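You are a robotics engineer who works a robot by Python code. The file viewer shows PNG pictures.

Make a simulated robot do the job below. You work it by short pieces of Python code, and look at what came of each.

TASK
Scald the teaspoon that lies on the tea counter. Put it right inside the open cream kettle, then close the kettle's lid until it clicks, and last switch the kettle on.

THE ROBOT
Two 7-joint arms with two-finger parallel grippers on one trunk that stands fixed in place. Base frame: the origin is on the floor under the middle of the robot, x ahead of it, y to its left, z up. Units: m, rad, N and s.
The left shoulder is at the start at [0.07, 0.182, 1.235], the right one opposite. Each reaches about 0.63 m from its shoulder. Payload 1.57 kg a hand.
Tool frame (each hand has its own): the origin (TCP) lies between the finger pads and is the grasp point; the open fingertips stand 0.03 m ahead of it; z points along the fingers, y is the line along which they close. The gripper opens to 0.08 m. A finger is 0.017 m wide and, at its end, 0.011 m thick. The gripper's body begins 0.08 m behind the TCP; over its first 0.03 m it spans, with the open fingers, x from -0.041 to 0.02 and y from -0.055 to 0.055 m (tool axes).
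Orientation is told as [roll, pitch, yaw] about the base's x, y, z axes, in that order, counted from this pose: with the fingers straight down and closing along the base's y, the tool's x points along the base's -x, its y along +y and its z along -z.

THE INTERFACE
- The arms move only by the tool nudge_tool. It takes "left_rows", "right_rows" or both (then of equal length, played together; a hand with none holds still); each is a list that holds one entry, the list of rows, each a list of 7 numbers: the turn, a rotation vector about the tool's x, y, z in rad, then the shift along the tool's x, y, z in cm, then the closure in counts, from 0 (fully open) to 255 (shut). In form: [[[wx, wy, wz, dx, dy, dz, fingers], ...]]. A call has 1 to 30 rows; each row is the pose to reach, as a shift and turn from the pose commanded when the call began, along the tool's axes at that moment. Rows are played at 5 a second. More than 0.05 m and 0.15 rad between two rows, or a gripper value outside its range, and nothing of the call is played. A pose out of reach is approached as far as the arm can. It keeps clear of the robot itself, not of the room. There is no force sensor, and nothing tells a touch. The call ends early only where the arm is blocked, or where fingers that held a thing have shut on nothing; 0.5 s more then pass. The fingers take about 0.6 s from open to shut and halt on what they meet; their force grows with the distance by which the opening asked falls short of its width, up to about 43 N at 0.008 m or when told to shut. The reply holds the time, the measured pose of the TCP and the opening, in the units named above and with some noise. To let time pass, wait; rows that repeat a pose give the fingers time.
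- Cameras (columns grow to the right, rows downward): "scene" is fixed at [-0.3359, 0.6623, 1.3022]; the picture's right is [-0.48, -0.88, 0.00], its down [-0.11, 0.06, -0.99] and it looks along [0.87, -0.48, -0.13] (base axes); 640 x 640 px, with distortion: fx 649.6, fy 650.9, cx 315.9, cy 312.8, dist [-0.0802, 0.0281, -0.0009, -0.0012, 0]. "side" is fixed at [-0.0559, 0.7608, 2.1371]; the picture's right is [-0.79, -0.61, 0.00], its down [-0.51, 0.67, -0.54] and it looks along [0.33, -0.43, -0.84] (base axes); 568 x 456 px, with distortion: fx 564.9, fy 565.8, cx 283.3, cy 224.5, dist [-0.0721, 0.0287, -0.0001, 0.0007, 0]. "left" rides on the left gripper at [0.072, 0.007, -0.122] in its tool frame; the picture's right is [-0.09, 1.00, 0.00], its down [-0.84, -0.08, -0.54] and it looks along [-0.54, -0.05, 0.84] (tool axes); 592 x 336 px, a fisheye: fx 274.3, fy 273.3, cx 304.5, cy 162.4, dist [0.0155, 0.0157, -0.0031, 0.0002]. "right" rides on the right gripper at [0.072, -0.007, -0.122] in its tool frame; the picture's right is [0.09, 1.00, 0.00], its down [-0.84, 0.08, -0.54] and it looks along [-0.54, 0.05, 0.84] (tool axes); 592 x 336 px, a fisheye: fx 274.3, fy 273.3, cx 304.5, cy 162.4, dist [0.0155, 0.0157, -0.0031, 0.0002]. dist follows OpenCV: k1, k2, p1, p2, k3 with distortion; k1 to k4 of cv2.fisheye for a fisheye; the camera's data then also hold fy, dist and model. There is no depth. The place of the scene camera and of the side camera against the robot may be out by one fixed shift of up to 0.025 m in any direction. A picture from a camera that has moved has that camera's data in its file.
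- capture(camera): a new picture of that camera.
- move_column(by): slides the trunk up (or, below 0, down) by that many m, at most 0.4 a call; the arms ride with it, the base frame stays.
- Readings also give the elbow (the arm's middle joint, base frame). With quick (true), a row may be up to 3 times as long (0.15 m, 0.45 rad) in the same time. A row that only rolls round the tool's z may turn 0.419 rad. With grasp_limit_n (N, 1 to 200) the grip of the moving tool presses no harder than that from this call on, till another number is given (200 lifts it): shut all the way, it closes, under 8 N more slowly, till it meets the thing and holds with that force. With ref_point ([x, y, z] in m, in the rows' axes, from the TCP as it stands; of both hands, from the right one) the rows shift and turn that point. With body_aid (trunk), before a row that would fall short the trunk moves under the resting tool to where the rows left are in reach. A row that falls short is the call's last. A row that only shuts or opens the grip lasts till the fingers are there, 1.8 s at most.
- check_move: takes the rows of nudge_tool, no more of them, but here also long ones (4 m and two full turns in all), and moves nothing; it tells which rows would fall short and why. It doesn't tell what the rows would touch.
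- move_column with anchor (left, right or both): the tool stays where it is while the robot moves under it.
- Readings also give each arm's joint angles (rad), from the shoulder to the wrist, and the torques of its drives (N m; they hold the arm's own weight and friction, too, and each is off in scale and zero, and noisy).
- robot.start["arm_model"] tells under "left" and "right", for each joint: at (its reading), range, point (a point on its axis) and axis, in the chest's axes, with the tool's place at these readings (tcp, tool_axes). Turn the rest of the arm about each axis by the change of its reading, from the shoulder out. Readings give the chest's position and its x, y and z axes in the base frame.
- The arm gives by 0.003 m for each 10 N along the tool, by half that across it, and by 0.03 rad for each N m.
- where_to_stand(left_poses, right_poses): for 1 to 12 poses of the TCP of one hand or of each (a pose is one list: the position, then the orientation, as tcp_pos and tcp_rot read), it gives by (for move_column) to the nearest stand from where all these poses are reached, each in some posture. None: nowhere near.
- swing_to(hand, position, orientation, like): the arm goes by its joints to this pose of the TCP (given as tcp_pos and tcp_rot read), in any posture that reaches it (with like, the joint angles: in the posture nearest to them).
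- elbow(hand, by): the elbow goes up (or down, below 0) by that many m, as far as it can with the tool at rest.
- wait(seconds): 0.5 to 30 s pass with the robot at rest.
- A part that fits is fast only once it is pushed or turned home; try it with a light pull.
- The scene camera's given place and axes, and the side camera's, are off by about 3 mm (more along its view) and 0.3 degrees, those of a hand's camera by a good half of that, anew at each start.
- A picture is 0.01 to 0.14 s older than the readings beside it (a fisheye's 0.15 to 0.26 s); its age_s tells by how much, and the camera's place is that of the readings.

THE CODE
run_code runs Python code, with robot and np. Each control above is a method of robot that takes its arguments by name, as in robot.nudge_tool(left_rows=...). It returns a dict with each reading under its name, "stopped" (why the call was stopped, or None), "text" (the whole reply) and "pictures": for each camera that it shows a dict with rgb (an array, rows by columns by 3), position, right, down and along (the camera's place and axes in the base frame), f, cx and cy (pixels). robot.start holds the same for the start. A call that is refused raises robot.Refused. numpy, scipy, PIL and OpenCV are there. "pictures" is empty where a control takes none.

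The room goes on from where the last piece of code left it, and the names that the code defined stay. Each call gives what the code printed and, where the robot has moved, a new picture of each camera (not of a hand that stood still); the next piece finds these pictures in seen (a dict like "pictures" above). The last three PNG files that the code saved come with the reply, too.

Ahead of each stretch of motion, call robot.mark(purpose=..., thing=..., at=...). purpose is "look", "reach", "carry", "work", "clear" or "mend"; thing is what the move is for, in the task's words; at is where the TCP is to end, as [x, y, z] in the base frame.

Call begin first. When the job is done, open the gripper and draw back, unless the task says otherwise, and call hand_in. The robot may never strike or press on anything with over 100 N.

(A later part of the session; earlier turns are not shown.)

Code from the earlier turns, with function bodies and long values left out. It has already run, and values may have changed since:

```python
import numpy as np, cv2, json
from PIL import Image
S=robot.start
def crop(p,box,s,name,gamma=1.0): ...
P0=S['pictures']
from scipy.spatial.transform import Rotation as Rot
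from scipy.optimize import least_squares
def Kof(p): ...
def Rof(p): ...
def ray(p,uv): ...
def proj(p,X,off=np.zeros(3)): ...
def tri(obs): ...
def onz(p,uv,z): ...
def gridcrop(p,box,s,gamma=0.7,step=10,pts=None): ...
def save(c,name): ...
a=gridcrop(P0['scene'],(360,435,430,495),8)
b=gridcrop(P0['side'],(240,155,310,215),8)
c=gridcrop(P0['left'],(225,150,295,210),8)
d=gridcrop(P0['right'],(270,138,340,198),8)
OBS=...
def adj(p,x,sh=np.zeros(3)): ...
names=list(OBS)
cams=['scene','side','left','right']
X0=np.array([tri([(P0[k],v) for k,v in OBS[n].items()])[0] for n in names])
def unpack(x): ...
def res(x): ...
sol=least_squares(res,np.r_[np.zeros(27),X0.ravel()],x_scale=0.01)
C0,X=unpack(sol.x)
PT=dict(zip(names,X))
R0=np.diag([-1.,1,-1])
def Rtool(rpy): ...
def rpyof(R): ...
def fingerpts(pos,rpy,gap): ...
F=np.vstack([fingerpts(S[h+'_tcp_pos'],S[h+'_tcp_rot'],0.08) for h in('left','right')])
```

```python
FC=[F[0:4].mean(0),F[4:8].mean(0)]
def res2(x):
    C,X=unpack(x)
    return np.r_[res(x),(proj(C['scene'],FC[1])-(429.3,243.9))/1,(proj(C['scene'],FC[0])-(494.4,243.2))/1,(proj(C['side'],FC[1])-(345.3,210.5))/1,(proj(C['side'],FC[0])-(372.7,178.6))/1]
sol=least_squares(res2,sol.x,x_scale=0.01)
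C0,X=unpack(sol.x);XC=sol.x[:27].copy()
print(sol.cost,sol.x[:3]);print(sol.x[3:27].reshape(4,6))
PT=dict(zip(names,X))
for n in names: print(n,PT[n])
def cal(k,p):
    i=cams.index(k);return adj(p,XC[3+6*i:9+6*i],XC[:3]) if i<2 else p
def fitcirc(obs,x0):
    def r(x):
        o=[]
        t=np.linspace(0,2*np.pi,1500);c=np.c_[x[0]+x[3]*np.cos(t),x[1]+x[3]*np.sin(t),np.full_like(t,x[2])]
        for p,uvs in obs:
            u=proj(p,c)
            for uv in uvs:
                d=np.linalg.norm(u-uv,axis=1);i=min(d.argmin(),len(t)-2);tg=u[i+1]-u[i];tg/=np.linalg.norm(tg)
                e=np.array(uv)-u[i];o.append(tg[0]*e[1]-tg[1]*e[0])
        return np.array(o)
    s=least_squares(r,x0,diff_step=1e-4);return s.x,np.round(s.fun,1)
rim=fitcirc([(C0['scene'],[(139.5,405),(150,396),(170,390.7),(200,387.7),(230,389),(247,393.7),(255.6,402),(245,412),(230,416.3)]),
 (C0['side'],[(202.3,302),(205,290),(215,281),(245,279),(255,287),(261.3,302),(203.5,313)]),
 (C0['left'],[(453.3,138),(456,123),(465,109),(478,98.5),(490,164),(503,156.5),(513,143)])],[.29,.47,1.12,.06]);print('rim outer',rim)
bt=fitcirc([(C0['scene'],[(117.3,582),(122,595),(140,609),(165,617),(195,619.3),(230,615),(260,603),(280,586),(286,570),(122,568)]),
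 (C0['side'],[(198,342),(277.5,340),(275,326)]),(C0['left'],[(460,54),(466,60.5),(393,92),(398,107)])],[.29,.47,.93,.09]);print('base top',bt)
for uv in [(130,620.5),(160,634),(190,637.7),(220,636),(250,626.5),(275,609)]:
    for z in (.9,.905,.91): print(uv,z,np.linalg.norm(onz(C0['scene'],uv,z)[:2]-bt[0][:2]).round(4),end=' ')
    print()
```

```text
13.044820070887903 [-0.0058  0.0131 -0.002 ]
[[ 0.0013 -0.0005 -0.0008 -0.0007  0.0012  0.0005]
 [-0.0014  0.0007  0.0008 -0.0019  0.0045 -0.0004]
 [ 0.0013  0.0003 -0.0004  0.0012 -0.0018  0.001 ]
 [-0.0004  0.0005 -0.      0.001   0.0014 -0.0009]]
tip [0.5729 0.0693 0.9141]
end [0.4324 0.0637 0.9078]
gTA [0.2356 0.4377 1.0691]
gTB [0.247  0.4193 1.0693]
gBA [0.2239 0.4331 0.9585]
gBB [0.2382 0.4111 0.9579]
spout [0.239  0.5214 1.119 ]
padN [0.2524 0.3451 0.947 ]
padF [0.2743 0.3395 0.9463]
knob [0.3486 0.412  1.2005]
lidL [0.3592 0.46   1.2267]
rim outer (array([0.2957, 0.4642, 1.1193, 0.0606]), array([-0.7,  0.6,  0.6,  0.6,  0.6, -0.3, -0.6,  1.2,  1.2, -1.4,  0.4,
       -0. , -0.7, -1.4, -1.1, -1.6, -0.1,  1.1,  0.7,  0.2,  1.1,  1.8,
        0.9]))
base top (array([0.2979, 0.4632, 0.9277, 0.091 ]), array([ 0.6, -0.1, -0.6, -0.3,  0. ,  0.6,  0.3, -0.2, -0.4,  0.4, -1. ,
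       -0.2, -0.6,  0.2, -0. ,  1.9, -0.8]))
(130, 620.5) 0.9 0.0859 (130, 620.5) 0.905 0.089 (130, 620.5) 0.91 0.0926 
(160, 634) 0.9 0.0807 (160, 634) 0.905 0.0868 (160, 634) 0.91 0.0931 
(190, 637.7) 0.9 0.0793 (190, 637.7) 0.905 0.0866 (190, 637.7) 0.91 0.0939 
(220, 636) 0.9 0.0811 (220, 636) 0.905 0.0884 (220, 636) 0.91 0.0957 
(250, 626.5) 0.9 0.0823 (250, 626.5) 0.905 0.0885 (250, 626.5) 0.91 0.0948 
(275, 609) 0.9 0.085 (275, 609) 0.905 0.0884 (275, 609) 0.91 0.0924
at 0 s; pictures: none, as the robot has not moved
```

```python
KC=np.array([0.297,0.464]);ZT=0.907
for z in np.arange(.93,1.09,.02): 
    q=onz(C0['side'],(237,301),z);print(round(z,3),np.linalg.norm(q[:2]-KC).round(4),'wall',round(np.interp(z,[.958,1.069,1.119],[.079,.067,.0606]),4))
print('edge',[onz(C0['side'],u,ZT) for u in[(288,160),(296,200),(339,446)]],[onz(C0['scene'],u,ZT) for u in[(420,480),(375,638)]])
print('shelf corner',tri([(C0['scene'],(314,181)),(C0['side'],(92,0))]))
for z in (1.4,1.42,1.44): print(z,onz(C0['side'],(62,385),z),onz(C0['side'],(92,0),z),onz(C0['scene'],(0,103),z),onz(C0['scene'],(314,179),z))
print('neck',tri([(C0['scene'],(384,456.5)),(C0['side'],(266.5,180.3)),(C0['left'],(262,190)),(C0['right'],(305.7,177.5))]))
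# spoon profile: scene rays onto the spoon's vertical plane
sd=PT['tip']-PT['end'];sd[2]=0;sd/=np.linalg.norm(sd);sn=np.array([-sd[1],sd[0],0])
for uv in [(418,479.7),(414,478.5),(410,476),(405,472.3),(400,468.3),(395,464.3),(390,460.3),(386,457.5),(382,455.3),(366.3,451)]:
    p=C0['scene'];d=ray(p,uv);q=p['position']+d*((PT['end']-p['position'])@sn)/(d@sn);print(uv,q)
print(robot.where_to_stand(left_poses=[[.45,.065,.93,0,-.785,.04],[.28,.48,1.06,0,0,-.785],[.28,.48,1.25,0,0,-.785],[.264,.352,.965,0,0,0]]))
```

```text
0.93 0.0919 wall 0.079
0.95 0.0826 wall 0.079
0.97 0.0733 wall 0.0777
0.99 0.0641 wall 0.0755
1.01 0.0549 wall 0.0734
1.03 0.0458 wall 0.0712
1.05 0.0368 wall 0.0691
1.07 0.028 wall 0.0669
1.09 0.0199 wall 0.0643
edge [array([ 0.5267, -0.0287,  0.907 ]), array([0.4279, 0.0666, 0.907 ]), array([-0.0158,  0.5121,  0.907 ])] [array([0.4337, 0.0595, 0.907 ]), array([0.1325, 0.3477, 0.907 ])]
shelf corner (array([0.8621, 0.1124, 1.3884]), [array([-42. ,   2.6]), array([ 37.3, -12. ])])
1.4 [0.2987 0.7782 1.4   ] [0.8813 0.1994 1.4   ] [0.2438 0.6424 1.4   ] [0.8495 0.0231 1.4   ]
1.42 [0.2888 0.7781 1.42  ] [0.8556 0.2151 1.42  ] [0.3599 0.6359 1.42  ] [ 1.0859 -0.1064  1.42  ]
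1.44 [0.279 0.778 1.44 ] [0.8299 0.2307 1.44  ] [0.476  0.6295 1.44  ] [ 1.3223 -0.2359  1.44  ]
neck (array([0.5239, 0.0686, 0.9188]), [array([-1.2,  0.1]), array([ 0.5, -0.2]), array([-0.1,  0.1]), array([-0. , -0.2])])
(418, 479.7) [0.4333 0.0638 0.9085]
(414, 478.5) [0.4431 0.0642 0.9072]
(410, 476) [0.4531 0.0646 0.908 ]
(405, 472.3) [0.4659 0.0651 0.91  ]
(400, 468.3) [0.4789 0.0656 0.9126]
(395, 464.3) [0.4922 0.0661 0.9152]
(390, 460.3) [0.5057 0.0666 0.9178]
(386, 457.5) [0.5168 0.0671 0.9193]
(382, 455.3) [0.5279 0.0675 0.9197]
(366.3, 451) [0.5734 0.0693 0.9136]
{'stopped': None, 'text': 'by: None', 'by': None, 'pictures': {}}
at 0 s; pictures: scene, side
```

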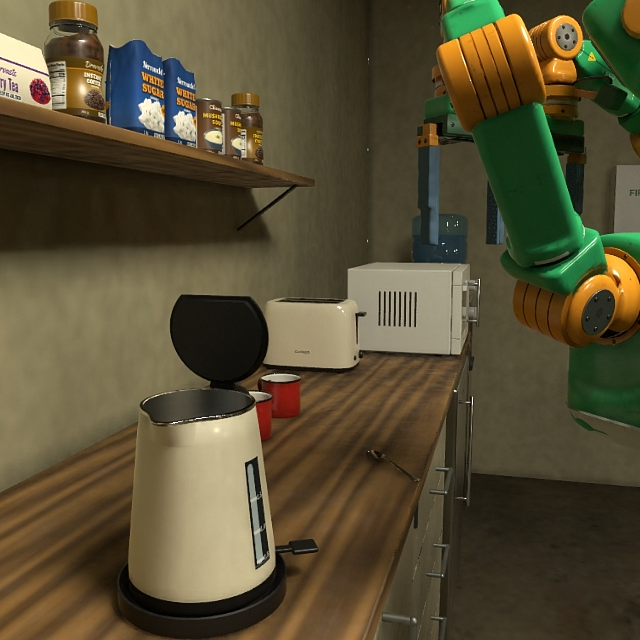

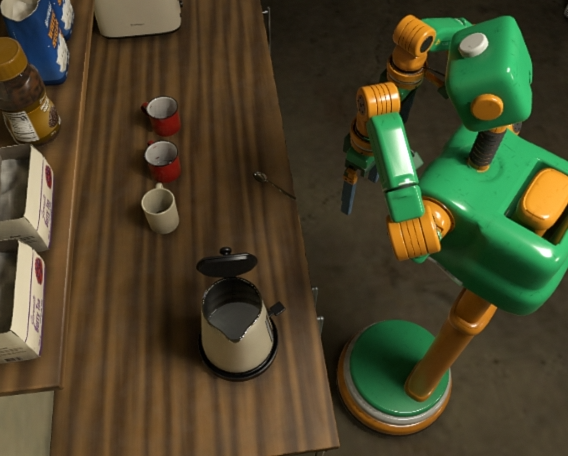

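```python
AM=S['arm_model'];CH=np.array(S['chest position']);CA=np.array(S['chest axes']).T
def fk(h,q,ch=None):
    ch=CH if ch is None else ch
    m=AM[h];R=np.eye(3);t=np.zeros(3);pts=[]
    for i in range(7):
        p=np.array(m['point'][i]);a=np.array(m['axis'][i]);a=a/np.linalg.norm(a)
        pts.append(R@p+t)
        Ri=cv2.Rodrigues(a*(q[i]-m['at'][i]))[0]
        t=t+R@(p-Ri@p);R=R@Ri
    tcp=R@np.array(m['tcp'])+t;Rt=R@np.array(m['tool_axes']).T
    return CA@tcp+ch,CA@Rt,np.array(pts)@CA.T+ch
def ik(h,pos,R,q0,ch=None,w=0.002):
    lo,hi=np.array(AM[h]['range']).T
    q0=np.clip(q0,lo+1e-4,hi-1e-4)
    def r(q):
        p,Rq,_=fk(h,q,ch);return np.r_[p-pos,0.2*Rot.from_matrix(Rq@R.T).as_rotvec(),w*(q-q0)]
    s=least_squares(r,q0,bounds=(lo,hi));return s.x,np.linalg.norm(s.fun[:6])
print(fk('left',S['left_joint angles']))
for ps in [[.45,.065,.93,0,-.785,.04],[.46,.065,.935,0,-.6,.04],[.28,.48,1.06,0,0,-.785],[.28,.48,1.2,0,0,-.785],[.28,.48,1.22,0,0,-.785],[.28,.48,1.25,0,0,-.785],[.264,.352,.965,0,0,0]]:
    print(ps,robot.where_to_stand(left_poses=[ps])['by'],ik('left',np.array(ps[:3]),Rtool(ps[3:]),np.array(S['left_joint angles'])))
```

```text
(array([0.1926, 0.1999, 1.3134]), array([[-1.    , -0.0002,  0.0028],
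       [-0.0002,  1.    , -0.0012],
       [-0.0028, -0.0012, -1.    ]]), array([[0.0711, 0.1296, 1.2349],
       [0.0711, 0.1819, 1.2348],
       [0.0602, 0.2208, 1.2864],
       [0.0504, 0.3005, 1.4184],
       [0.0944, 0.2765, 1.4648],
       [0.1921, 0.2002, 1.5234],
       [0.1922, 0.2   , 1.4684]]))
[0.45, 0.065, 0.93, 0, -0.785, 0.04] 0.0 (array([-1.1519,  2.5656,  0.5954,  2.1088, -2.6758,  0.7028, -0.9957]), np.float64(0.0951666065447803))
[0.46, 0.065, 0.935, 0, -0.6, 0.04] 0.0 (array([-1.1519,  2.5656,  0.657 ,  2.0125, -2.3615,  0.6164, -1.2522]), np.float64(0.08862935272621741))
[0.28, 0.48, 1.06, 0, 0, -0.785] 0.0 (array([-0.7275,  2.5656, -0.8782,  1.2638, -2.843 , -1.0307, -1.9267]), np.float64(0.00015069311937148498))
[0.28, 0.48, 1.2, 0, 0, -0.785] None (array([ 0.0531,  1.7886,  0.459 ,  2.0218, -1.4789,  2.0071, -3.002 ]), np.float64(0.1597654718243011))
[0.28, 0.48, 1.22, 0, 0, -0.785] None (array([ 0.0747,  1.8278,  0.4781,  1.9913, -1.4401,  2.0071, -3.002 ]), np.float64(0.16361174375016413))
[0.28, 0.48, 1.25, 0, 0, -0.785] None (array([ 0.0982,  1.8841,  0.5122,  1.9409, -1.3891,  2.0071, -3.002 ]), np.float64(0.17040330830200037))
[0.264, 0.352, 0.965, 0, 0, 0] 0.0 (array([-0.1967,  1.9032, -0.3582,  2.0049, -1.4748,  0.9333, -2.7678]), np.float64(9.979527862565131e-05))
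at 0 s; pictures: scene, side
```

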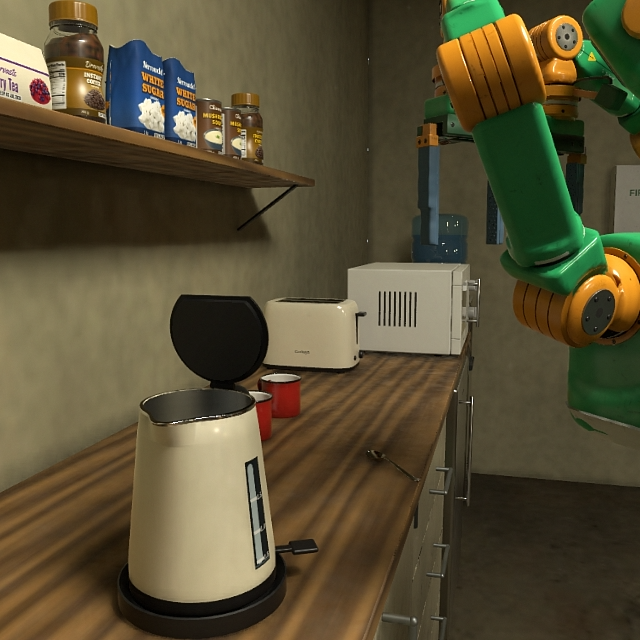

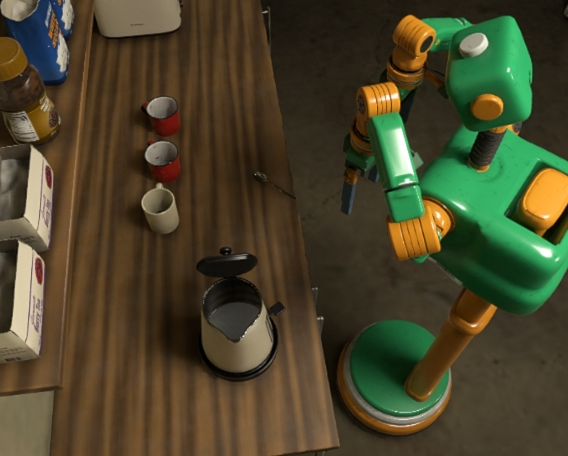

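```python
from scipy.spatial import cKDTree
from scipy.interpolate import CubicSpline, PchipInterpolator
D=np.deg2rad
H=np.array([np.cos(D(-45)),np.sin(D(-45)),0]);LAT=np.array([np.cos(D(45)),np.sin(D(45)),0]);UP=np.array([0,0,1.])
def kp(h,l,z): return np.r_[KC,0]+h*H+l*LAT+z*UP
def kc(p): d=np.array(p)-np.r_[KC,0];return np.array([d@H,d@LAT,d@UP]).T
def ori(psi,tx,ty):
    # yaw psi (deg), then lean so that fingers point toward (tx,ty) deg
    return Rot.from_rotvec(D(np.array([ty,-tx,0.]))).as_matrix()@Rtool([0,0,D(psi)])
def lean(phi,al): return phi*np.cos(D(al)),phi*np.sin(D(al))
HINGE=np.array([0.066,1.123])
def lidpts(ang):
    o=[];u=np.array([-np.cos(D(ang)),np.sin(D(ang))]);n=np.array([np.sin(D(ang)),np.cos(D(ang))])
    for s in np.arange(0,.1061,.004):
        for l in np.arange(-.06,.0601,.004):
            if (s-.066)**2+l*l<=.06**2:
                for t in(-.008,.006): q=HINGE+s*u+t*n;o.append(kp(q[0],l,q[1]))
    for a in np.arange(0,6.28,.5):
        for t in(.016,.026): q=HINGE+(.075+.011*np.cos(a))*u+t*n;o.append(kp(q[0],.011*np.sin(a),q[1]))
    return np.array(o)
def bodypts():
    o=[]
    for z in np.r_[np.arange(.91,1.119,.005),1.119]:
        r=np.interp(z,[.907,.928,.929,.958,1.069,1.119],[.091,.091,.079,.079,.067,.0595])
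        for a in np.arange(-np.pi,np.pi,.05):
            rr=r+0.022*max(0,(z-1.085)/.034)*max(0,1-abs(a)/.55)
            o.append(kp(-rr*np.cos(a),rr*np.sin(a),z))
    for (a,b) in[((.06,1.10),(.135,1.10)),((.135,1.1),(.135,.98)),((.135,.98),(.075,.98))]:
        for t in np.linspace(0,1,20):
            q=np.array(a)*(1-t)+np.array(b)*t
            for l in(-.012,.012):
                for e in(-.01,.01):o.append(kp(q[0]+e,l,q[1]+e))
    return np.array(o)
def boxpts(lo,hi,st=.006):
    g=np.stack(np.meshgrid(*[np.linspace(a,b,max(2,int((b-a)/st)+1)) for a,b in zip(lo,hi)],indexing='ij'),-1).reshape(-1,3)
    return g[np.any(np.isclose(g,lo)|np.isclose(g,hi),axis=1)]
def handparts(gap):
    f=np.vstack([boxpts((-.0085,gap/2,0),(.0085,gap/2+.011,.03)),boxpts((-.009,gap/2,-.08),(.009,gap/2+.016,0))]);f=np.vstack([f,f*[1,-1,1]])
    b=np.vstack([boxpts((-.041,-.055,-.125),(.02,.055,-.08)),boxpts((-.042,-.042,-.23),(.042,.042,-.125),.01)])
    c=boxpts((.03,-.02,-.165),(.1,.034,-.108))
    return dict(f=f,b=b,c=c)
def clear(pos,R,gap,trees,extra=None):
    P=handparts(gap)
    if extra is not None:P['s']=extra
    return {k+'-'+n:round(float(t.query(v@R.T+pos)[0].min()),3) for k,v in P.items() for n,t in trees.items()}
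TR=dict(K=cKDTree(bodypts()),L=cKDTree(lidpts(80)))
rp=np.vstack(list(handparts(.08).values()))@Rtool(S['right_tcp_rot']).T+S['right_tcp_pos'];TR['R']=cKDTree(rp)
CMD=[np.array(S['left_tcp_pos']),Rtool(S['left_tcp_rot'])]
def rows_of(poses):
    p0,Rr=CMD;return [[*map(float,Rot.from_matrix(Rr.T@R).as_rotvec()),*map(float,100*Rr.T@(p-p0)),float(g)] for p,R,g in poses]
def cnt(gap): return float(np.clip(255*(1-gap/.08),0,255))
def W(w):  # way point: fingertip xyz, psi, tx, ty, gap
    R=ori(*w[3:6]);return np.array(w[:3])-0.03*R[:,2],R,cnt(w[6])
TH=40
wg=[.484,.066,.9145,2.3,*lean(TH,2.3),.03]
pg,Rg,_=W(wg)
sp=np.array([[x,.0637+(x-.4324)*.04+dy*(.014 if .53<x<.568 else .004),np.interp(x,[.432,.445,.52,.55,.573],[.909,.908,.92,.91,.914])] for x in np.linspace(.4324,.573,30) for dy in(-1,1)])
SPT=(sp-pg)@Rg
chain=[[.33,.2,1.1,0,20,0,.05],[.45,.065,.97,2.3,*lean(TH,2.3),.03],wg,[.46,.08,1.0,5,35,0,0],[.36,.2,1.1,70,20,5,0],[.25,.32,1.21,150,15,8,0],[*kp(-.005,-.07,1.245),190,*lean(30,20),0],[*kp(-.005,.005,1.24),200,*lean(35,20),0],[*kp(-.005,.012,1.14),200,*lean(28,20),0],[*kp(-.005,.018,1.04),200,*lean(18,20),0]]
q=np.array(S['left_joint angles']);prev=np.array([.1924,.2017,1.2836,0,0,0,.08])
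for w in chain:
    for t in np.linspace(0,1,7)[1:]:
        p,R,_=W(prev*(1-t)+np.array(w)*t);q,e=ik('left',p,R,q)
    prev=np.array(w);print(np.round(w,3),q.round(2),round(e,4),fk('left',q)[2][3].round(3));print('   ',clear(p,R,max(w[6],.007),TR,SPT))
print(robot.check_move(left_rows=[rows_of([W(w) for w in chain])])['text'])
```

```text
[ 0.33  0.2   1.1   0.   20.    0.    0.05] [-0.11  2.33  0.39  2.37 -1.19  0.97 -2.13] 0.0 [0.109 0.334 1.388]
    {'f-K': 0.128, 'f-L': 0.138, 'f-R': 0.12, 'b-K': 0.157, 'b-L': 0.128, 'b-R': 0.065, 'c-K': 0.201, 'c-L': 0.157, 'c-R': 0.092, 's-K': 0.139, 's-L': 0.187, 's-R': 0.207}
[ 0.45   0.065  0.97   2.3   39.968  1.605  0.03 ] [-1.15  2.57  0.81  2.17 -2.39  0.9  -1.18] 0.0544 [0.253 0.287 1.299]
    {'f-K': 0.259, 'f-L': 0.314, 'f-R': 0.27, 'b-K': 0.235, 'b-L': 0.277, 'b-R': 0.119, 'c-K': 0.264, 'c-L': 0.295, 'c-R': 0.195, 's-K': 0.288, 's-L': 0.378, 's-R': 0.359}
[ 0.484  0.066  0.914  2.3   39.968  1.605  0.03 ] [-1.15  2.57  0.64  2.04 -2.51  0.65 -1.14] 0.0907 [0.252 0.29  1.296]
    {'f-K': 0.26, 'f-L': 0.341, 'f-R': 0.335, 'b-K': 0.235, 'b-L': 0.282, 'b-R': 0.183, 'c-K': 0.258, 'c-L': 0.311, 'c-R': 0.26, 's-K': 0.299, 's-L': 0.413, 's-R': 0.424}
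[ 0.46  0.08  1.    5.   35.    0.    0.  ] [-1.15  2.57  0.93  2.06 -2.14  0.94 -1.35] 0.0291 [0.253 0.286 1.301]
    {'f-K': 0.253, 'f-L': 0.304, 'f-R': 0.253, 'b-K': 0.216, 'b-L': 0.257, 'b-R': 0.102, 'c-K': 0.245, 'c-L': 0.271, 'c-R': 0.167, 's-K': 0.274, 's-L': 0.353, 's-R': 0.334}
[ 0.36  0.2   1.1  70.   20.    5.    0.  ] [-0.8   2.15  1.15  2.23 -1.46  1.46 -0.76] 0.0 [0.175 0.354 1.323]
    {'f-K': 0.146, 'f-L': 0.171, 'f-R': 0.15, 'b-K': 0.168, 'b-L': 0.134, 'b-R': 0.051, 'c-K': 0.239, 'c-L': 0.212, 'c-R': 0.03, 's-K': 0.084, 's-L': 0.163, 's-R': 0.206}
[  0.25   0.32   1.21 150.    15.     8.     0.  ] [ 0.4   1.91  0.49  2.04 -1.07  2.01  0.06] 0.0001 [0.057 0.384 1.319]
    {'f-K': 0.121, 'f-L': 0.066, 'f-R': 0.19, 'b-K': 0.214, 'b-L': 0.124, 'b-R': 0.136, 'c-K': 0.257, 'c-L': 0.165, 'c-R': 0.121, 's-K': 0.072, 's-L': 0.068, 's-R': 0.211}
[  0.244   0.418   1.245 190.     28.191  10.261   0.   ] [ 1.11  1.95 -0.14  1.78 -1.31  1.98  0.22] 0.0 [0.011 0.386 1.29 ]
    {'f-K': 0.123, 'f-L': 0.047, 'f-R': 0.287, 'b-K': 0.223, 'b-L': 0.15, 'b-R': 0.247, 'c-K': 0.266, 'c-L': 0.177, 'c-R': 0.264, 's-K': 0.056, 's-L': 0.054, 's-R': 0.324}
[  0.297   0.471   1.24  200.     32.889  11.971   0.   ] [ 0.97  1.85 -0.15  1.56 -1.51  1.8   0.19] 0.0 [0.037 0.393 1.285]
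    {'f-K': 0.123, 'f-L': 0.036, 'f-R': 0.335, 'b-K': 0.191, 'b-L': 0.109, 'b-R': 0.285, 'c-K': 0.251, 'c-L': 0.152, 'c-R': 0.317, 's-K': 0.051, 's-L': 0.044, 's-R': 0.38}
[  0.302   0.476   1.14  200.     26.311   9.577   0.   ] [ 1.18  1.96 -0.8   1.72 -1.45  1.46  0.2 ] 0.0 [0.014 0.39  1.275]
    {'f-K': 0.039, 'f-L': 0.039, 'f-R': 0.353, 'b-K': 0.101, 'b-L': 0.023, 'b-R': 0.293, 'c-K': 0.158, 'c-L': 0.06, 'c-R': 0.329, 's-K': 0.037, 's-L': 0.038, 's-R': 0.415}
[  0.306   0.48    1.04  200.     16.914   6.156   0.   ] [ 1.07  1.84 -1.07  1.63 -1.5   1.27  0.18] 0.0 [0.042 0.398 1.263]
    {'f-K': 0.027, 'f-L': 0.051, 'f-R': 0.388, 'b-K': 0.013, 'b-L': 0.013, 'b-R': 0.309, 'c-K': 0.068, 'c-L': 0.001, 'c-R': 0.357, 's-K': 0.016, 's-L': 0.072, 's-R': 0.46}
left hand would fall short: row 2, 3, 4, 5, 7, 8, 9, 10 (row 2: joint 1, 2 at its end (1 is at the shoulder); short by 0.073 m and 0.122 rad; another posture of the arm reaches the last pose; with body_aid the robot looks for a place from which the rows are in reach)
at 0 s; pictures: scene, side
```

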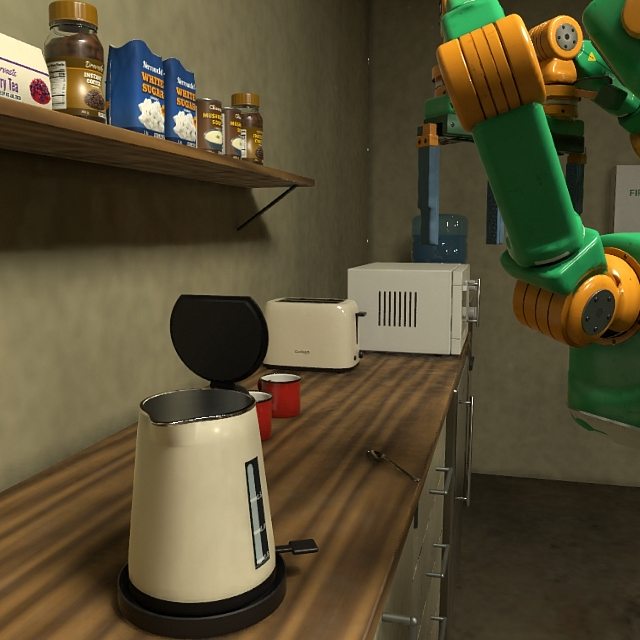

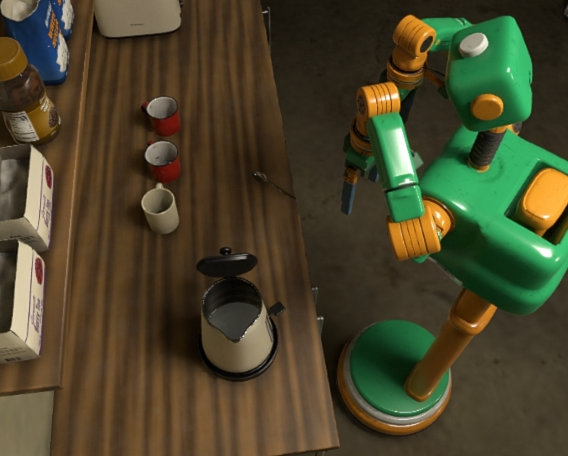

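```python
lo,hi=np.array(AM['left']['range']).T
rng=np.random.default_rng(0)
wpre=[.455,.0648,.975,2.3,*lean(TH,2.3),.08]
pp,Rp,_=W(wpre);print(pp,rpyof(Rp))
sols=[]
for i in range(120):
    q,e=ik('left',pp,Rp,rng.uniform(lo,hi),w=0.0005)
    if e<1e-3: sols.append(q)
qs=np.array(S['left_joint angles'])
sols.sort(key=lambda q:np.linalg.norm(q-qs))
for q in sols[:40]:
    tr=[fk('left',qs+(q-qs)*t) for t in np.linspace(0,1,21)]
    T=np.array([a[0] for a in tr]);d=(T[-1]-T[0]);d/=np.linalg.norm(d)
    dev=np.linalg.norm((T-T[0])-np.outer((T-T[0])@d,d),axis=1).max()
    print(q.round(2),'elb',tr[-1][2][3].round(2),'dev',dev.round(2),'len',np.linalg.norm(np.diff(T,axis=0),axis=1).sum().round(2),'mid',T[10].round(2),'zmin',T[:,2].min().round(3))
```

```text
[0.4357 0.064  0.998 ] [-0.     -0.6981  0.0401]
[ 0.84  0.37 -1.11  1.96 -2.86  1.71 -1.96] elb [0.23 0.24 1.1 ] dev 0.25 len 0.73 mid [0.3  0.36 1.07] zmin 0.965
[ 0.84  0.37 -1.11  1.96 -2.86  1.71 -1.96] elb [0.23 0.24 1.1 ] dev 0.25 len 0.73 mid [0.3  0.36 1.07] zmin 0.965
[ 0.84  0.37 -1.11  1.96 -2.86  1.71 -1.96] elb [0.23 0.24 1.1 ] dev 0.25 len 0.73 mid [0.3  0.36 1.07] zmin 0.965
[ 1.03  0.43 -1.33  1.96 -2.72  1.64 -1.76] elb [0.25 0.25 1.13] dev 0.24 len 0.71 mid [0.3  0.35 1.07] zmin 0.973
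[ 1.45  0.44 -1.79  1.96 -2.48  1.43 -1.42] elb [0.28 0.25 1.21] dev 0.21 len 0.66 mid [0.32 0.32 1.07] zmin 0.987
[ 1.5   0.43 -1.84  1.96 -2.46  1.4  -1.38] elb [0.28 0.25 1.21] dev 0.21 len 0.65 mid [0.32 0.32 1.07] zmin 0.989
[ 1.54  0.41 -1.89  1.96 -2.44  1.37 -1.35] elb [0.28 0.25 1.22] dev 0.2 len 0.65 mid [0.32 0.31 1.07] zmin 0.99
[ 0.3  -0.2  -0.44  1.96  2.78  1.67 -2.8 ] elb [0.15 0.13 1.04] dev 0.3 len 1.12 mid [0.16 0.39 1.4 ] zmin 0.99
[ 0.35 -0.1  -0.51  1.96  2.86  1.71 -2.68] elb [0.16 0.15 1.04] dev 0.3 len 1.14 mid [0.16 0.39 1.4 ] zmin 0.995
[ 0.35 -0.1  -0.52  1.96  2.86  1.71 -2.68] elb [0.16 0.15 1.04] dev 0.3 len 1.14 mid [0.16 0.39 1.4 ] zmin 0.995
[ 0.35 -0.1  -0.52  1.96  2.86  1.71 -2.68] elb [0.16 0.15 1.04] dev 0.3 len 1.14 mid [0.16 0.39 1.4 ] zmin 0.995
[ 0.35 -0.1  -0.52  1.96  2.86  1.71 -2.68] elb [0.16 0.15 1.04] dev 0.3 len 1.14 mid [0.16 0.39 1.4 ] zmin 0.995
[ 0.22 -0.4  -0.31  1.96  2.63  1.58 -3.  ] elb [0.14 0.09 1.05] dev 0.3 len 1.1 mid [0.16 0.39 1.38] zmin 0.983
[ 1.62  0.39 -1.98  1.96 -2.41  1.32 -1.28] elb [0.28 0.25 1.24] dev 0.2 len 0.63 mid [0.33 0.3  1.07] zmin 0.992
[ 1.7   0.35 -2.07  1.96 -2.37  1.26 -1.21] elb [0.28 0.24 1.25] dev 0.19 len 0.62 mid [0.33 0.29 1.07] zmin 0.994
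[ 1.82  0.27 -2.21  1.96 -2.32  1.15 -1.1 ] elb [0.28 0.22 1.28] dev 0.18 len 0.6 mid [0.34 0.27 1.07] zmin 0.996
[ 1.96  0.16 -2.38  1.96 -2.28  1.01 -0.96] elb [0.28 0.2  1.3 ] dev 0.16 len 0.59 mid [0.36 0.24 1.07] zmin 0.995
[ 1.96  0.15 -2.38  1.96 -2.28  1.   -0.95] elb [0.28 0.2  1.3 ] dev 0.16 len 0.59 mid [0.36 0.24 1.07] zmin 0.995
[ 1.96  0.15 -2.38  1.96 -2.28  1.   -0.95] elb [0.28 0.2  1.3 ] dev 0.16 len 0.59 mid [0.36 0.24 1.07] zmin 0.995
[ 1.99  0.12 -2.42  1.96 -2.27  0.97 -0.92] elb [0.28 0.19 1.31] dev 0.16 len 0.59 mid [0.36 0.24 1.08] zmin 0.995
[ 2.01  0.1  -2.44  1.96 -2.26  0.94 -0.89] elb [0.28 0.19 1.31] dev 0.16 len 0.59 mid [0.36 0.23 1.08] zmin 0.994
[ 2.01  0.09 -2.45  1.96 -2.26  0.94 -0.89] elb [0.28 0.19 1.31] dev 0.16 len 0.59 mid [0.36 0.23 1.08] zmin 0.994
[ 2.11 -0.03 -2.57  1.96 -2.25  0.81 -0.75] elb [0.27 0.16 1.33] dev 0.15 len 0.62 mid [0.37 0.2  1.08] zmin 0.992
[ 2.11 -0.03 -2.57  1.96 -2.25  0.81 -0.75] elb [0.27 0.16 1.33] dev 0.15 len 0.62 mid [0.37 0.2  1.08] zmin 0.992
[ 0.22 -0.4  -0.3   1.96 -0.51 -1.57  0.14] elb [0.14 0.09 1.05] dev 0.28 len 0.85 mid [0.47 0.3  1.32] zmin 0.998
[ 0.22 -0.4  -0.3   1.96 -0.51 -1.57  0.14] elb [0.14 0.09 1.05] dev 0.28 len 0.85 mid [0.47 0.3  1.32] zmin 0.998
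[ 0.22 -0.4  -0.31  1.96 -0.51 -1.57  0.14] elb [0.14 0.09 1.05] dev 0.28 len 0.85 mid [0.47 0.3  1.32] zmin 0.998
[ 0.22 -0.4  -0.31  1.96 -0.51 -1.57  0.14] elb [0.14 0.09 1.05] dev 0.28 len 0.85 mid [0.47 0.3  1.32] zmin 0.998
[ 0.22 -0.4  -0.31  1.96 -0.51 -1.58  0.14] elb [0.14 0.09 1.05] dev 0.28 len 0.85 mid [0.47 0.3  1.32] zmin 0.998
[ 0.22 -0.4  -0.31  1.96 -0.51 -1.58  0.14] elb [0.14 0.09 1.05] dev 0.28 len 0.85 mid [0.47 0.3  1.32] zmin 0.998
[ 0.22 -0.4  -0.31  1.96 -0.51 -1.58  0.14] elb [0.14 0.09 1.05] dev 0.28 len 0.85 mid [0.47 0.3  1.32] zmin 0.998
[ 0.22 -0.4  -0.31  1.96 -0.51 -1.58  0.14] elb [0.14 0.09 1.05] dev 0.28 len 0.85 mid [0.47 0.3  1.32] zmin 0.998
[ 0.22 -0.39 -0.31  1.96 -0.51 -1.58  0.15] elb [0.14 0.09 1.05] dev 0.28 len 0.85 mid [0.47 0.29 1.32] zmin 0.998
[ 0.22 -0.39 -0.31  1.96 -0.5  -1.58  0.15] elb [0.14 0.09 1.04] dev 0.29 len 0.85 mid [0.47 0.29 1.32] zmin 0.998
[ 0.26 -0.3  -0.37  1.96 -0.44 -1.63  0.24] elb [0.14 0.11 1.04] dev 0.29 len 0.85 mid [0.47 0.29 1.32] zmin 0.998
[ 0.33 -0.14 -0.48  1.96 -0.31 -1.7   0.41] elb [0.16 0.14 1.04] dev 0.29 len 0.86 mid [0.48 0.29 1.33] zmin 0.998
[ 0.36 -0.09 -0.53  1.96 -0.27 -1.71  0.48] elb [0.17 0.15 1.04] dev 0.29 len 0.86 mid [0.48 0.29 1.33] zmin 0.998
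[ 0.37 -0.08 -0.53  1.96 -0.26 -1.72  0.48] elb [0.17 0.15 1.04] dev 0.29 len 0.86 mid [0.48 0.29 1.33] zmin 0.998
[ 0.37 -0.08 -0.53  1.96 -0.26 -1.72  0.49] elb [0.17 0.15 1.04] dev 0.29 len 0.86 mid [0.48 0.29 1.33] zmin 0.998
[ 0.4  -0.03 -0.57  1.96 -0.21 -1.73  0.55] elb [0.17 0.16 1.04] dev 0.29 len 0.86 mid [0.48 0.29 1.33] zmin 0.998
at 0 s; pictures: none, as the robot has not moved
```

```python
for like in ([1.82,.27,-2.21,1.96,-2.32,1.15,-1.1],[1.7,.35,-2.07,1.96,-2.37,1.26,-1.21]):
    qe,_=ik('left',pp,Rp,np.array(like));m={}
    for t in np.linspace(0,1,21):
        p,R,J=fk('left',qs+(qe-qs)*t)
        arm=np.vstack([np.linspace(J[3],J[5],10),np.linspace(J[1],J[3],10)])
        c=clear(p,R,.08,TR,(arm-p)@R)
        for k,v in c.items(): m[k]=min(m.get(k,9),v)
    print(like,m)
def ikm(pos,R,q0,ch=None):
    q0=np.clip(q0,lo+1e-4,hi-1e-4)
    def r(q):
        p,Rq,_=fk('left',q,ch);return np.r_[p-pos,0.2*Rot.from_matrix(Rq@R.T).as_rotvec(),.002*(q-q0),.002*np.maximum(0,.4-np.minimum(q-lo,hi-q))]
    s=least_squares(r,q0,bounds=(lo,hi));return s.x,np.linalg.norm(s.fun[:6])
for al,psi in((25,220),(45,225),(60,235)):
  for dz in(0,.06):
    ch=CH+[0,0,dz]
    chain=[wg,[.46,.08,1.0,5,35,0,0],[.37,.2,1.1,80,25,15,0],[.27,.32,1.2,170,*lean(35,al+10),0],[*kp(-.01,-.07,1.24),psi-10,*lean(42,al),0],[*kp(-.01,.005,1.235),psi,*lean(42,al),0],[*kp(-.012,.012,1.14),psi,*lean(30,al),0],[*kp(-.012,.018,1.045),psi,*lean(18,al),0]]
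    q=qe.copy();prev=np.array(wpre);print('al',al,'dz',dz)
    for w in chain:
        for t in np.linspace(0,1,7)[1:]:
            p,R,_=W(prev*(1-t)+np.array(w)*t);q,e=ikm(p,R,q,ch)
        prev=np.array(w);c=clear(p,R,.007,TR,SPT);print(' ',q.round(2),round(e,4),fk('left',q,ch)[2][3].round(2),{k:v for k,v in c.items() if v<.03})
```

```text
[1.82, 0.27, -2.21, 1.96, -2.32, 1.15, -1.1] {'f-K': 0.053, 'f-L': 0.032, 'f-R': 0.052, 'b-K': 0.036, 'b-L': 0.001, 'b-R': 0.052, 'c-K': 0.111, 'c-L': 0.062, 'c-R': 0.098, 's-K': 0.121, 's-L': 0.061, 's-R': 0.104}
[1.7, 0.35, -2.07, 1.96, -2.37, 1.26, -1.21] {'f-K': 0.044, 'f-L': 0.029, 'f-R': 0.052, 'b-K': 0.029, 'b-L': 0.001, 'b-R': 0.052, 'c-K': 0.102, 'c-L': 0.059, 'c-R': 0.098, 's-K': 0.117, 's-L': 0.061, 's-R': 0.114}
al 25 dz 0
  [ 1.52  0.27 -2.15  1.66 -2.5   1.08 -1.23] 0.0 [0.29 0.22 1.21] {}
  [ 1.81  0.46 -2.03  1.95 -2.16  1.16 -1.36] 0.0 [0.27 0.26 1.27] {}
  [ 2.15  0.86 -1.82  2.28 -1.64  1.65 -0.38] 0.0 [0.21 0.33 1.32] {'b-R': 0.011}
  [ 2.97  1.34 -2.01  2.41 -1.31  2.01  0.74] 0.0205 [0.09 0.39 1.3 ] {}
  [ 1.46  2.16 -0.49  2.07 -1.32  1.72  0.56] 0.0 [-0.04  0.37  1.27] {}
  [ 1.26  2.01 -0.53  1.79 -1.48  1.58  0.59] 0.0 [-0.    0.38  1.28] {}
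  [ 1.24  2.   -0.87  1.8  -1.5   1.43  0.57] 0.0 [0.   0.39 1.27] {'b-L': 0.024}
  [ 1.13  1.84 -1.09  1.64 -1.53  1.31  0.53] 0.0 [0.04 0.4  1.26] {'f-K': 0.02, 'b-K': 0.018, 'b-L': 0.016, 'c-L': 0.029, 's-K': 0.011}
al 25 dz 0.06
  [ 1.34  0.18 -2.23  1.43 -2.63  0.97 -1.15] 0.0 [0.28 0.2  1.23] {}
  [ 1.66  0.4  -2.14  1.85 -2.35  1.08 -1.24] 0.0 [0.28 0.25 1.3 ] {}
  [ 1.92  0.86 -1.88  2.35 -1.9   1.6  -0.27] 0.0 [0.22 0.33 1.34] {'b-R': 0.011}
  [ 1.55  1.61 -0.71  2.51 -1.44  2.01  0.63] 0.0189 [0.08 0.4  1.31] {}
  [ 1.77  2.27 -0.9   2.3  -1.44  1.61  0.55] 0.0 [-0.06  0.36  1.28] {}
  [ 1.7   2.06 -1.05  2.   -1.62  1.49  0.61] 0.0 [-0.02  0.38  1.29] {}
  [ 1.61  2.02 -1.35  1.91 -1.67  1.32  0.6 ] 0.0 [-0.    0.39  1.3 ] {'b-L': 0.024}
  [ 1.5   1.81 -1.61  1.65 -1.65  1.15  0.56] 0.0 [0.04 0.4  1.3 ] {'f-K': 0.02, 'b-K': 0.018, 'b-L': 0.016, 'c-L': 0.029, 's-K': 0.011}
al 45 dz 0
  [ 1.52  0.27 -2.15  1.66 -2.5   1.08 -1.23] 0.0 [0.29 0.22 1.21] {}
  [ 1.81  0.46 -2.03  1.95 -2.16  1.16 -1.36] 0.0 [0.27 0.26 1.27] {}
  [ 2.15  0.86 -1.82  2.28 -1.64  1.65 -0.38] 0.0 [0.21 0.33 1.32] {'b-R': 0.011}
  [ 2.97  1.12 -2.15  2.35 -1.27  2.01  0.78] 0.01 [0.1  0.37 1.34] {}
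  [ 1.3   1.94 -0.25  2.21 -1.51  2.01  0.83] 0.0003 [0.01 0.39 1.28] {}
  [ 0.95  2.04 -0.31  1.94 -1.61  1.62  0.83] 0.0 [0.01 0.38 1.31] {}
  [ 0.98  1.99 -0.67  1.9  -1.62  1.46  0.82] 0.0 [0.02 0.39 1.29] {'b-L': 0.01}
  [ 0.88  1.83 -0.89  1.71 -1.62  1.33  0.75] 0.0 [0.05 0.4  1.27] {'f-K': 0.025, 'b-K': 0.018, 'b-L': 0.002, 'c-L': 0.018, 's-K': 0.012}
al 45 dz 0.06
  [ 1.34  0.18 -2.23  1.43 -2.63  0.97 -1.15] 0.0 [0.28 0.2  1.23] {}
  [ 1.66  0.4  -2.14  1.85 -2.35  1.08 -1.24] 0.0 [0.28 0.25 1.3 ] {}
  [ 1.92  0.86 -1.88  2.35 -1.9   1.6  -0.27] 0.0 [0.22 0.33 1.34] {'b-R': 0.011}
  [ 2.75  1.29 -2.1   2.51 -1.42  2.01  0.86] 0.0096 [0.11 0.39 1.36] {}
  [ 1.97  1.97 -0.99  2.45 -1.66  2.01  0.85] 0.0002 [0.   0.39 1.28] {}
  [ 1.59  1.93 -0.96  2.14 -1.84  1.67  0.89] 0.0 [0.01 0.39 1.31] {}
  [ 1.49  1.94 -1.26  2.02 -1.84  1.42  0.87] 0.0 [0.01 0.39 1.31] {'b-L': 0.01}
  [ 1.37  1.77 -1.51  1.72 -1.77  1.21  0.79] 0.0 [0.05 0.4  1.3 ] {'f-K': 0.025, 'b-K': 0.018, 'b-L': 0.002, 'c-L': 0.018, 's-K': 0.012}
al 60 dz 0
  [ 1.52  0.27 -2.15  1.66 -2.5   1.08 -1.23] 0.0 [0.29 0.22 1.21] {}
  [ 1.81  0.46 -2.03  1.95 -2.16  1.16 -1.36] 0.0 [0.27 0.26 1.27] {}
  [ 2.15  0.86 -1.82  2.28 -1.64  1.65 -0.38] 0.0 [0.21 0.33 1.32] {'b-R': 0.011}
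  [ 2.97  0.99 -2.25  2.25 -1.22  2.01  0.73] 0.0 [0.11 0.35 1.36] {}
  [ 2.97  1.13 -2.39  1.96 -1.66  2.01  1.25] 0.085 [0.11 0.37 1.34] {}
  [ 2.97  1.42 -2.22  1.8  -1.99  2.01  0.97] 0.0286 [0.09 0.4  1.28] {}
  [ 1.68  1.69 -1.13  1.91 -1.92  1.9   1.  ] 0.0 [0.06 0.4  1.24] {'f-L': 0.018, 'b-L': 0.003}
  [ 1.49  1.7  -1.33  1.71 -1.81  1.57  0.95] 0.0 [0.06 0.4  1.24] {'b-K': 0.017, 'b-L': 0.0, 'c-L': 0.009, 's-K': 0.011}
al 60 dz 0.06
  [ 1.34  0.18 -2.23  1.43 -2.63  0.97 -1.15] 0.0 [0.28 0.2  1.23] {}
  [ 1.66  0.4  -2.14  1.85 -2.35  1.08 -1.24] 0.0 [0.28 0.25 1.3 ] {}
  [ 1.92  0.86 -1.88  2.35 -1.9   1.6  -0.27] 0.0 [0.22 0.33 1.34] {'b-R': 0.011}
  [ 2.65  1.14 -2.11  2.46 -1.39  2.01  0.93] 0.0 [0.13 0.37 1.39] {}
  [ 2.97  1.22 -2.54  2.32 -1.7   2.01  1.58] 0.0723 [0.1  0.38 1.38] {}
  [ 1.55  1.74 -0.93  2.14 -1.99  1.93  1.11] 0.0 [0.05 0.4  1.31] {}
  [ 1.34  1.83 -1.14  2.02 -1.92  1.56  1.14] 0.0 [0.04 0.4  1.31] {'f-L': 0.018, 'b-L': 0.003}
  [ 1.22  1.71 -1.37  1.72 -1.83  1.28  1.04] 0.0 [0.06 0.4  1.3 ] {'b-K': 0.017, 'b-L': 0.0, 'c-L': 0.009, 's-K': 0.011}
at 0 s; pictures: none, as the robot has not moved
```

```python
import time
w0=[.1924,.2017,1.2836,0,0,0,.08]
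def chk(chain): return robot.check_move(left_rows=[rows_of([W(w) for w in chain])])
t0=time.time()
r=chk([[.33,.2,1.0,0,30,0,.05],wpre,wg]);print({k:v for k,v in r.items()},time.time()-t0)
for v in ([.28,.22,1.0,0,15,0,.05],[.25,.25,1.0,0,0,0,.05],[.3,.22,1.0,10,20,-15,.05],[.33,.2,1.0,10,30,-25,.05],[.33,.2,1.05,10,25,-25,.05],[.25,.2,.98,10,15,-20,.05],[.22,.22,.96,10,10,-10,.05]):
    p,R,_=W(v);print(v,(p-.21*R[:,2]).round(3),chk([v,wpre,wg])['text'])
for al,psi in((25,220),(45,225)):
    chain=[[*kp(-.01,-.07,1.24),psi/2,*lean(20,al),0],[*kp(-.01,-.07,1.24),psi-10,*lean(42,al),0],[*kp(-.01,.005,1.235),psi,*lean(42,al),0],[*kp(-.012,.012,1.14),psi,*lean(30,al),0],[*kp(-.012,.018,1.045),psi,*lean(18,al),0]]
    print(al,chk(chain)['text'])
print(time.time()-t0)
```

```text
{'stopped': None, 'text': 'left hand would fall short: row 1, 2, 3 (row 1: joint 4 at its end (1 is at the shoulder); short by 0.132 m and 0.227 rad; another posture of the arm reaches the last pose; with body_aid the robot looks for a place from which the rows are in reach)', 'left hand would fall short': 'row 1, 2, 3 (row 1: joint 4 at its end (1 is at the shoulder); short by 0.132 m and 0.227 rad; another posture of the arm reaches the last pose; with body_aid the robot looks for a place from which the rows are in reach)', 'pictures': {}} 0.4165067672729492
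[0.28, 0.22, 1.0, 0, 15, 0, 0.05] [0.218 0.22  1.232] left hand would fall short: row 1, 2, 3 (row 1: joint 4 at its end (1 is at the shoulder); short by 0.1 m and 0.105 rad; another posture of the arm reaches the last pose; with body_aid the robot looks for a place from which the rows are in reach)
[0.25, 0.25, 1.0, 0, 0, 0, 0.05] [0.25 0.25 1.24] left hand would fall short: row 2, 3 (row 2: joint 1, 2 at its end (1 is at the shoulder); short by 0.078 m and 0.209 rad; another posture of the arm reaches the last pose; with body_aid the robot looks for a place from which the rows are in reach)
[0.3, 0.22, 1.0, 10, 20, -15, 0.05] [0.219 0.281 1.218] every row is in reach
[0.33, 0.2, 1.0, 10, 30, -25, 0.05] [0.214 0.297 1.186] every row is in reach
[0.33, 0.2, 1.05, 10, 25, -25, 0.05] [0.232 0.298 1.246] every row is in reach
[0.25, 0.2, 0.98, 10, 15, -20, 0.05] [0.189 0.281 1.198] left hand would fall short: row 1, 2, 3 (row 1: the arm would meet the robot's body; short by 0.14 m and 0.227 rad; another posture of the arm reaches the last pose; with body_aid the robot looks for a place from which the rows are in reach)
[0.22, 0.22, 0.96, 10, 10, -10, 0.05] [0.179 0.261 1.193] left hand would fall short: row 1, 2, 3 (row 1: the arm would meet the robot's body; short by 0.167 m and 0.14 rad; another posture of the arm reaches the last pose; with body_aid the robot looks for a place from which the rows are in reach)
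25 left hand would fall short: row 2, 3, 4, 5 (row 2: the arm would meet the robot's body; short by 0.007 m and 2.705 rad; another posture of the arm reaches the last pose; with body_aid the robot looks for a place from which the rows are in reach)
45 left hand would fall short: row 2, 3, 4, 5 (row 2: joint 6, 7 at its end (1 is at the shoulder); short by 0.007 m and 2.618 rad; another posture of the arm reaches the last pose; with body_aid the robot looks for a place from which the rows are in reach)
4.728000164031982
at 0 s; pictures: scene, side
```

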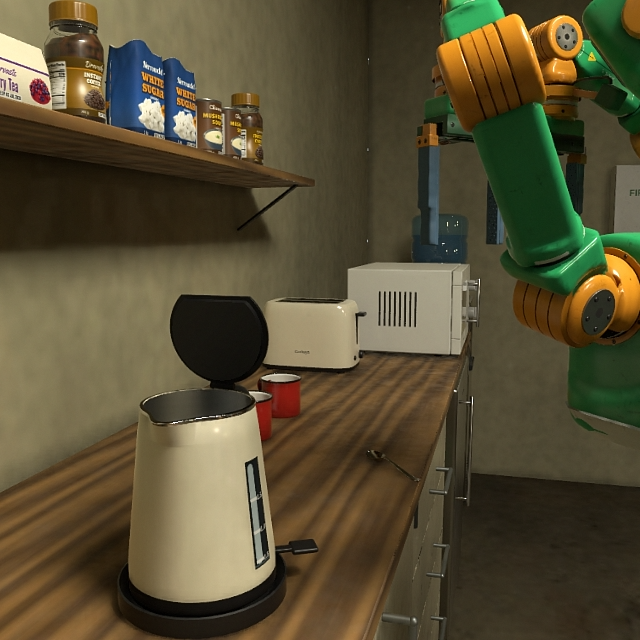

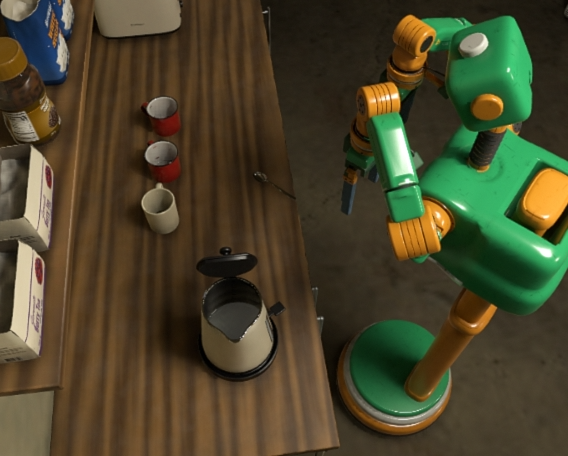

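```python
def rows_of(poses):
    p0,Rr=CMD;o=[];prev=np.zeros(3)
    for p,R,g in poses:
        v=Rot.from_matrix(Rr.T@R).as_rotvec();n=np.linalg.norm(v)
        if n>1e-6:
            v2=v*(n-2*np.pi)/n
            if np.linalg.norm(v2-prev)<np.linalg.norm(v-prev): v=v2
        prev=v;o.append([*map(float,v),*map(float,100*Rr.T@(p-p0)),float(g)])
    return o
def path(ws,n,ease=(1,1)):
    ws=np.array(ws,float);P=[W(w) for w in ws]
    seg=[max(np.linalg.norm(a[0]-b[0])/.05,Rot.from_matrix(a[1].T@b[1]).magnitude()/.15,1e-3) for a,b in zip(P,P[1:])]
    s=np.r_[0,np.cumsum(seg)];f=PchipInterpolator(s,ws)
    ss=np.linspace(0,s[-1],300);Q=[W(w) for w in f(ss)]
    c=np.r_[0,np.cumsum([np.hypot(np.linalg.norm(a[0]-b[0])/.05,Rot.from_matrix(a[1].T@b[1]).magnitude()/.15)+1e-9 for a,b in zip(Q,Q[1:])])]
    k=np.arange(n)+.5;v=np.ones(n)
    if ease[0]: v=np.minimum(v,k/(2.5*ease[0])+.1)
    if ease[1]: v=np.minimum(v,(n-k)/(2.5*ease[1])+.05)
    u=np.cumsum(v)/v.sum()*c[-1]
    return f(np.interp(u,c,ss))
def steps(ws):
    P=[tuple(CMD)]+[W(w)[:2] for w in ws]
    return max(np.linalg.norm(a[0]-b[0]) for a,b in zip(P,P[1:])).round(3),round(max(Rot.from_matrix(a[1].T@b[1]).magnitude() for a,b in zip(P,P[1:])),3)
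def minclear(ws,extra=None,trees=None):
    m={}
    for i,w in enumerate(ws):
        p,R,_=W(w)
        for k,v in clear(p,R,max(w[6],.007 if extra is not None else 0),trees or TR,extra).items():
            if v<m.get(k,(9,))[0]: m[k]=(v,i)
    return {k:v for k,v in m.items() if v[0]<.06}
wpre[6]=.03
for v in ([.3,.22,1.0,10,20,-15,.05],[.32,.2,1.03,10,20,-20,.05],[.33,.19,1.03,5,22,-20,.05],[.32,.18,1.05,5,20,-22,.05],[.33,.17,1.03,5,22,-22,.05]):
    ws=path([w0,[.27,.21,1.14,5,10,-10,.065],v,wpre],22)
    print(v,steps(ws),minclear(ws),chk(list(ws)+[wg])['text'][:120])
for al,psi in((25,220),(35,225)):
    chain=[[.25,.32,1.2,70,*lean(20,al),0],[.25,.36,1.22,140,*lean(30,al),0],[*kp(-.01,-.07,1.24),psi-10,*lean(42,al),0],[*kp(-.01,.005,1.235),psi,*lean(42,al),0],[*kp(-.012,.012,1.14),psi,*lean(30,al),0],[*kp(-.012,.018,1.045),psi,*lean(18,al),0]]
    print(al,chk(chain)['text'])
```

```text
[0.3, 0.22, 1.0, 10, 20, -15, 0.05] (np.float64(0.029), 0.067) {'f-R': (0.054, 0), 'b-R': (0.055, 0)} every row is in reach
[0.32, 0.2, 1.03, 10, 20, -20, 0.05] (np.float64(0.028), 0.07) {'f-R': (0.055, 0), 'b-R': (0.055, 0)} every row is in reach
[0.33, 0.19, 1.03, 5, 22, -20, 0.05] (np.float64(0.027), 0.066) {'f-R': (0.055, 0), 'b-R': (0.056, 0)} every row is in reach
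[0.32, 0.18, 1.05, 5, 20, -22, 0.05] (np.float64(0.027), 0.072) {'f-R': (0.055, 0), 'b-R': (0.055, 0)} every row is in reach
[0.33, 0.17, 1.03, 5, 22, -22, 0.05] (np.float64(0.027), 0.073) {'f-R': (0.055, 0), 'b-R': (0.056, 0)} every row is in reach
25 every row is in reach
35 every row is in reach
at 0 s; pictures: scene, side
```

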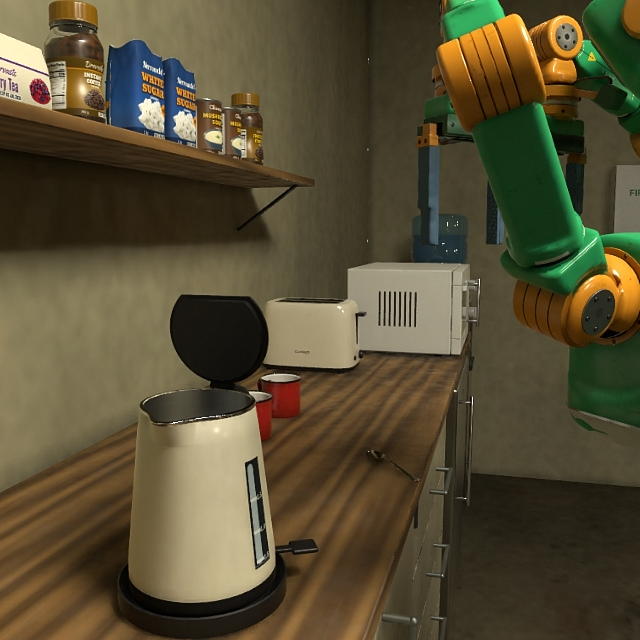

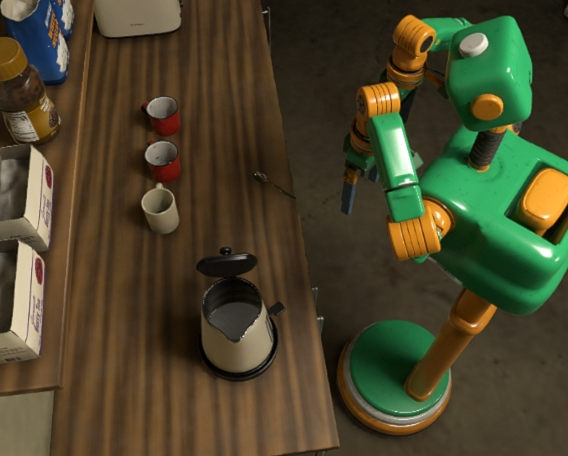

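```python
via=[w0,[.27,.205,1.14,3,10,-11,.065],[.325,.18,1.05,4,21,-21,.05],wpre]
appr=list(path(via,8,(0,0)))+[wg]
def fromwrist(wr,psi,tx,ty,gap=0):
    R=ori(psi,tx,ty);return [*(np.array(wr)+.24*R[:,2]),psi,tx,ty,gap]
al,psi=22,220
ent=[[*kp(-.012,-.06,1.245),psi-15,*lean(38,al),0],[*kp(-.01,.005,1.235),psi,*lean(40,al),0],[*kp(-.012,.012,1.14),psi,*lean(32,al),0],[*kp(-.012,.018,1.045),psi,*lean(20,al),0]]
for mid in ([fromwrist([.29,.2,1.27],50,25,-12),fromwrist([.21,.3,1.36],110,18,-10),fromwrist([.13,.35,1.42],165,25,0)],
            [fromwrist([.28,.22,1.25],50,28,-15),fromwrist([.19,.32,1.31],110,25,-20),fromwrist([.11,.36,1.40],165,30,-8)],
            [fromwrist([.29,.2,1.3],50,22,0),fromwrist([.21,.28,1.41],110,15,0),fromwrist([.14,.33,1.45],165,25,8)]):
    ch_=[[*wg[:6],0],[.465,.075,.99,8,37,0,0]]+mid+ent
    ws=path(ch_,20,(0,0))
    print(np.round(mid,2));print(minclear(ws,SPT));print(chk(appr+list(ws))['text'])
```

```text
[[  0.39   0.15   1.06  50.    25.   -12.     0.  ]
 [  0.28   0.26   1.14 110.    18.   -10.     0.  ]
 [  0.23   0.35   1.2  165.    25.     0.     0.  ]]
{'f-K': (0.017, 19), 'f-L': (0.039, 17), 'b-K': (0.016, 19), 'b-L': (0.019, 18), 'b-R': (0.053, 2), 'c-L': (0.034, 19), 'c-R': (0.046, 5), 's-K': (0.012, 19), 's-L': (0.039, 16)}
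left hand would fall short: row 7, 8, 9, 10, 11, 21, 22, 23, 24, 25, 26 (row 7: joint 1, 2 at its end (1 is at the shoulder); short by 0.003 m and 0.017 rad; another posture of the arm reaches the last pose; with body_aid the robot looks for a place from which the rows are in reach)
[[  0.39   0.16   1.05  50.    28.   -15.     0.  ]
 [  0.29   0.24   1.11 110.    25.   -20.     0.  ]
 [  0.23   0.33   1.19 165.    30.    -8.     0.  ]]
{'f-K': (0.017, 19), 'f-L': (0.039, 17), 'b-K': (0.016, 19), 'b-L': (0.019, 18), 'b-R': (0.056, 2), 'c-L': (0.034, 19), 's-K': (0.012, 19), 's-L': (0.039, 16)}
left hand would fall short: row 7, 8, 9, 10, 11, 23, 24, 25, 26 (row 7: joint 1, 2 at its end (1 is at the shoulder); short by 0.003 m and 0.017 rad; another posture of the arm reaches the last pose; with body_aid the robot looks for a place from which the rows are in reach)
[[  0.38   0.2    1.08  50.    22.     0.     0.  ]
 [  0.27   0.28   1.18 110.    15.     0.     0.  ]
 [  0.24   0.36   1.23 165.    25.     8.     0.  ]]
{'f-K': (0.017, 19), 'f-L': (0.039, 17), 'b-K': (0.016, 19), 'b-L': (0.019, 18), 'b-R': (0.047, 2), 'c-L': (0.034, 19), 'c-R': (0.047, 5), 's-K': (0.012, 19), 's-L': (0.039, 16)}
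left hand would fall short: row 7, 8, 9, 10, 11 (row 7: joint 1, 2 at its end (1 is at the shoulder); short by 0.003 m and 0.017 rad; another posture of the arm reaches the last pose; with body_aid the robot looks for a place from which the rows are in reach)
at 0 s; pictures: scene, side
```

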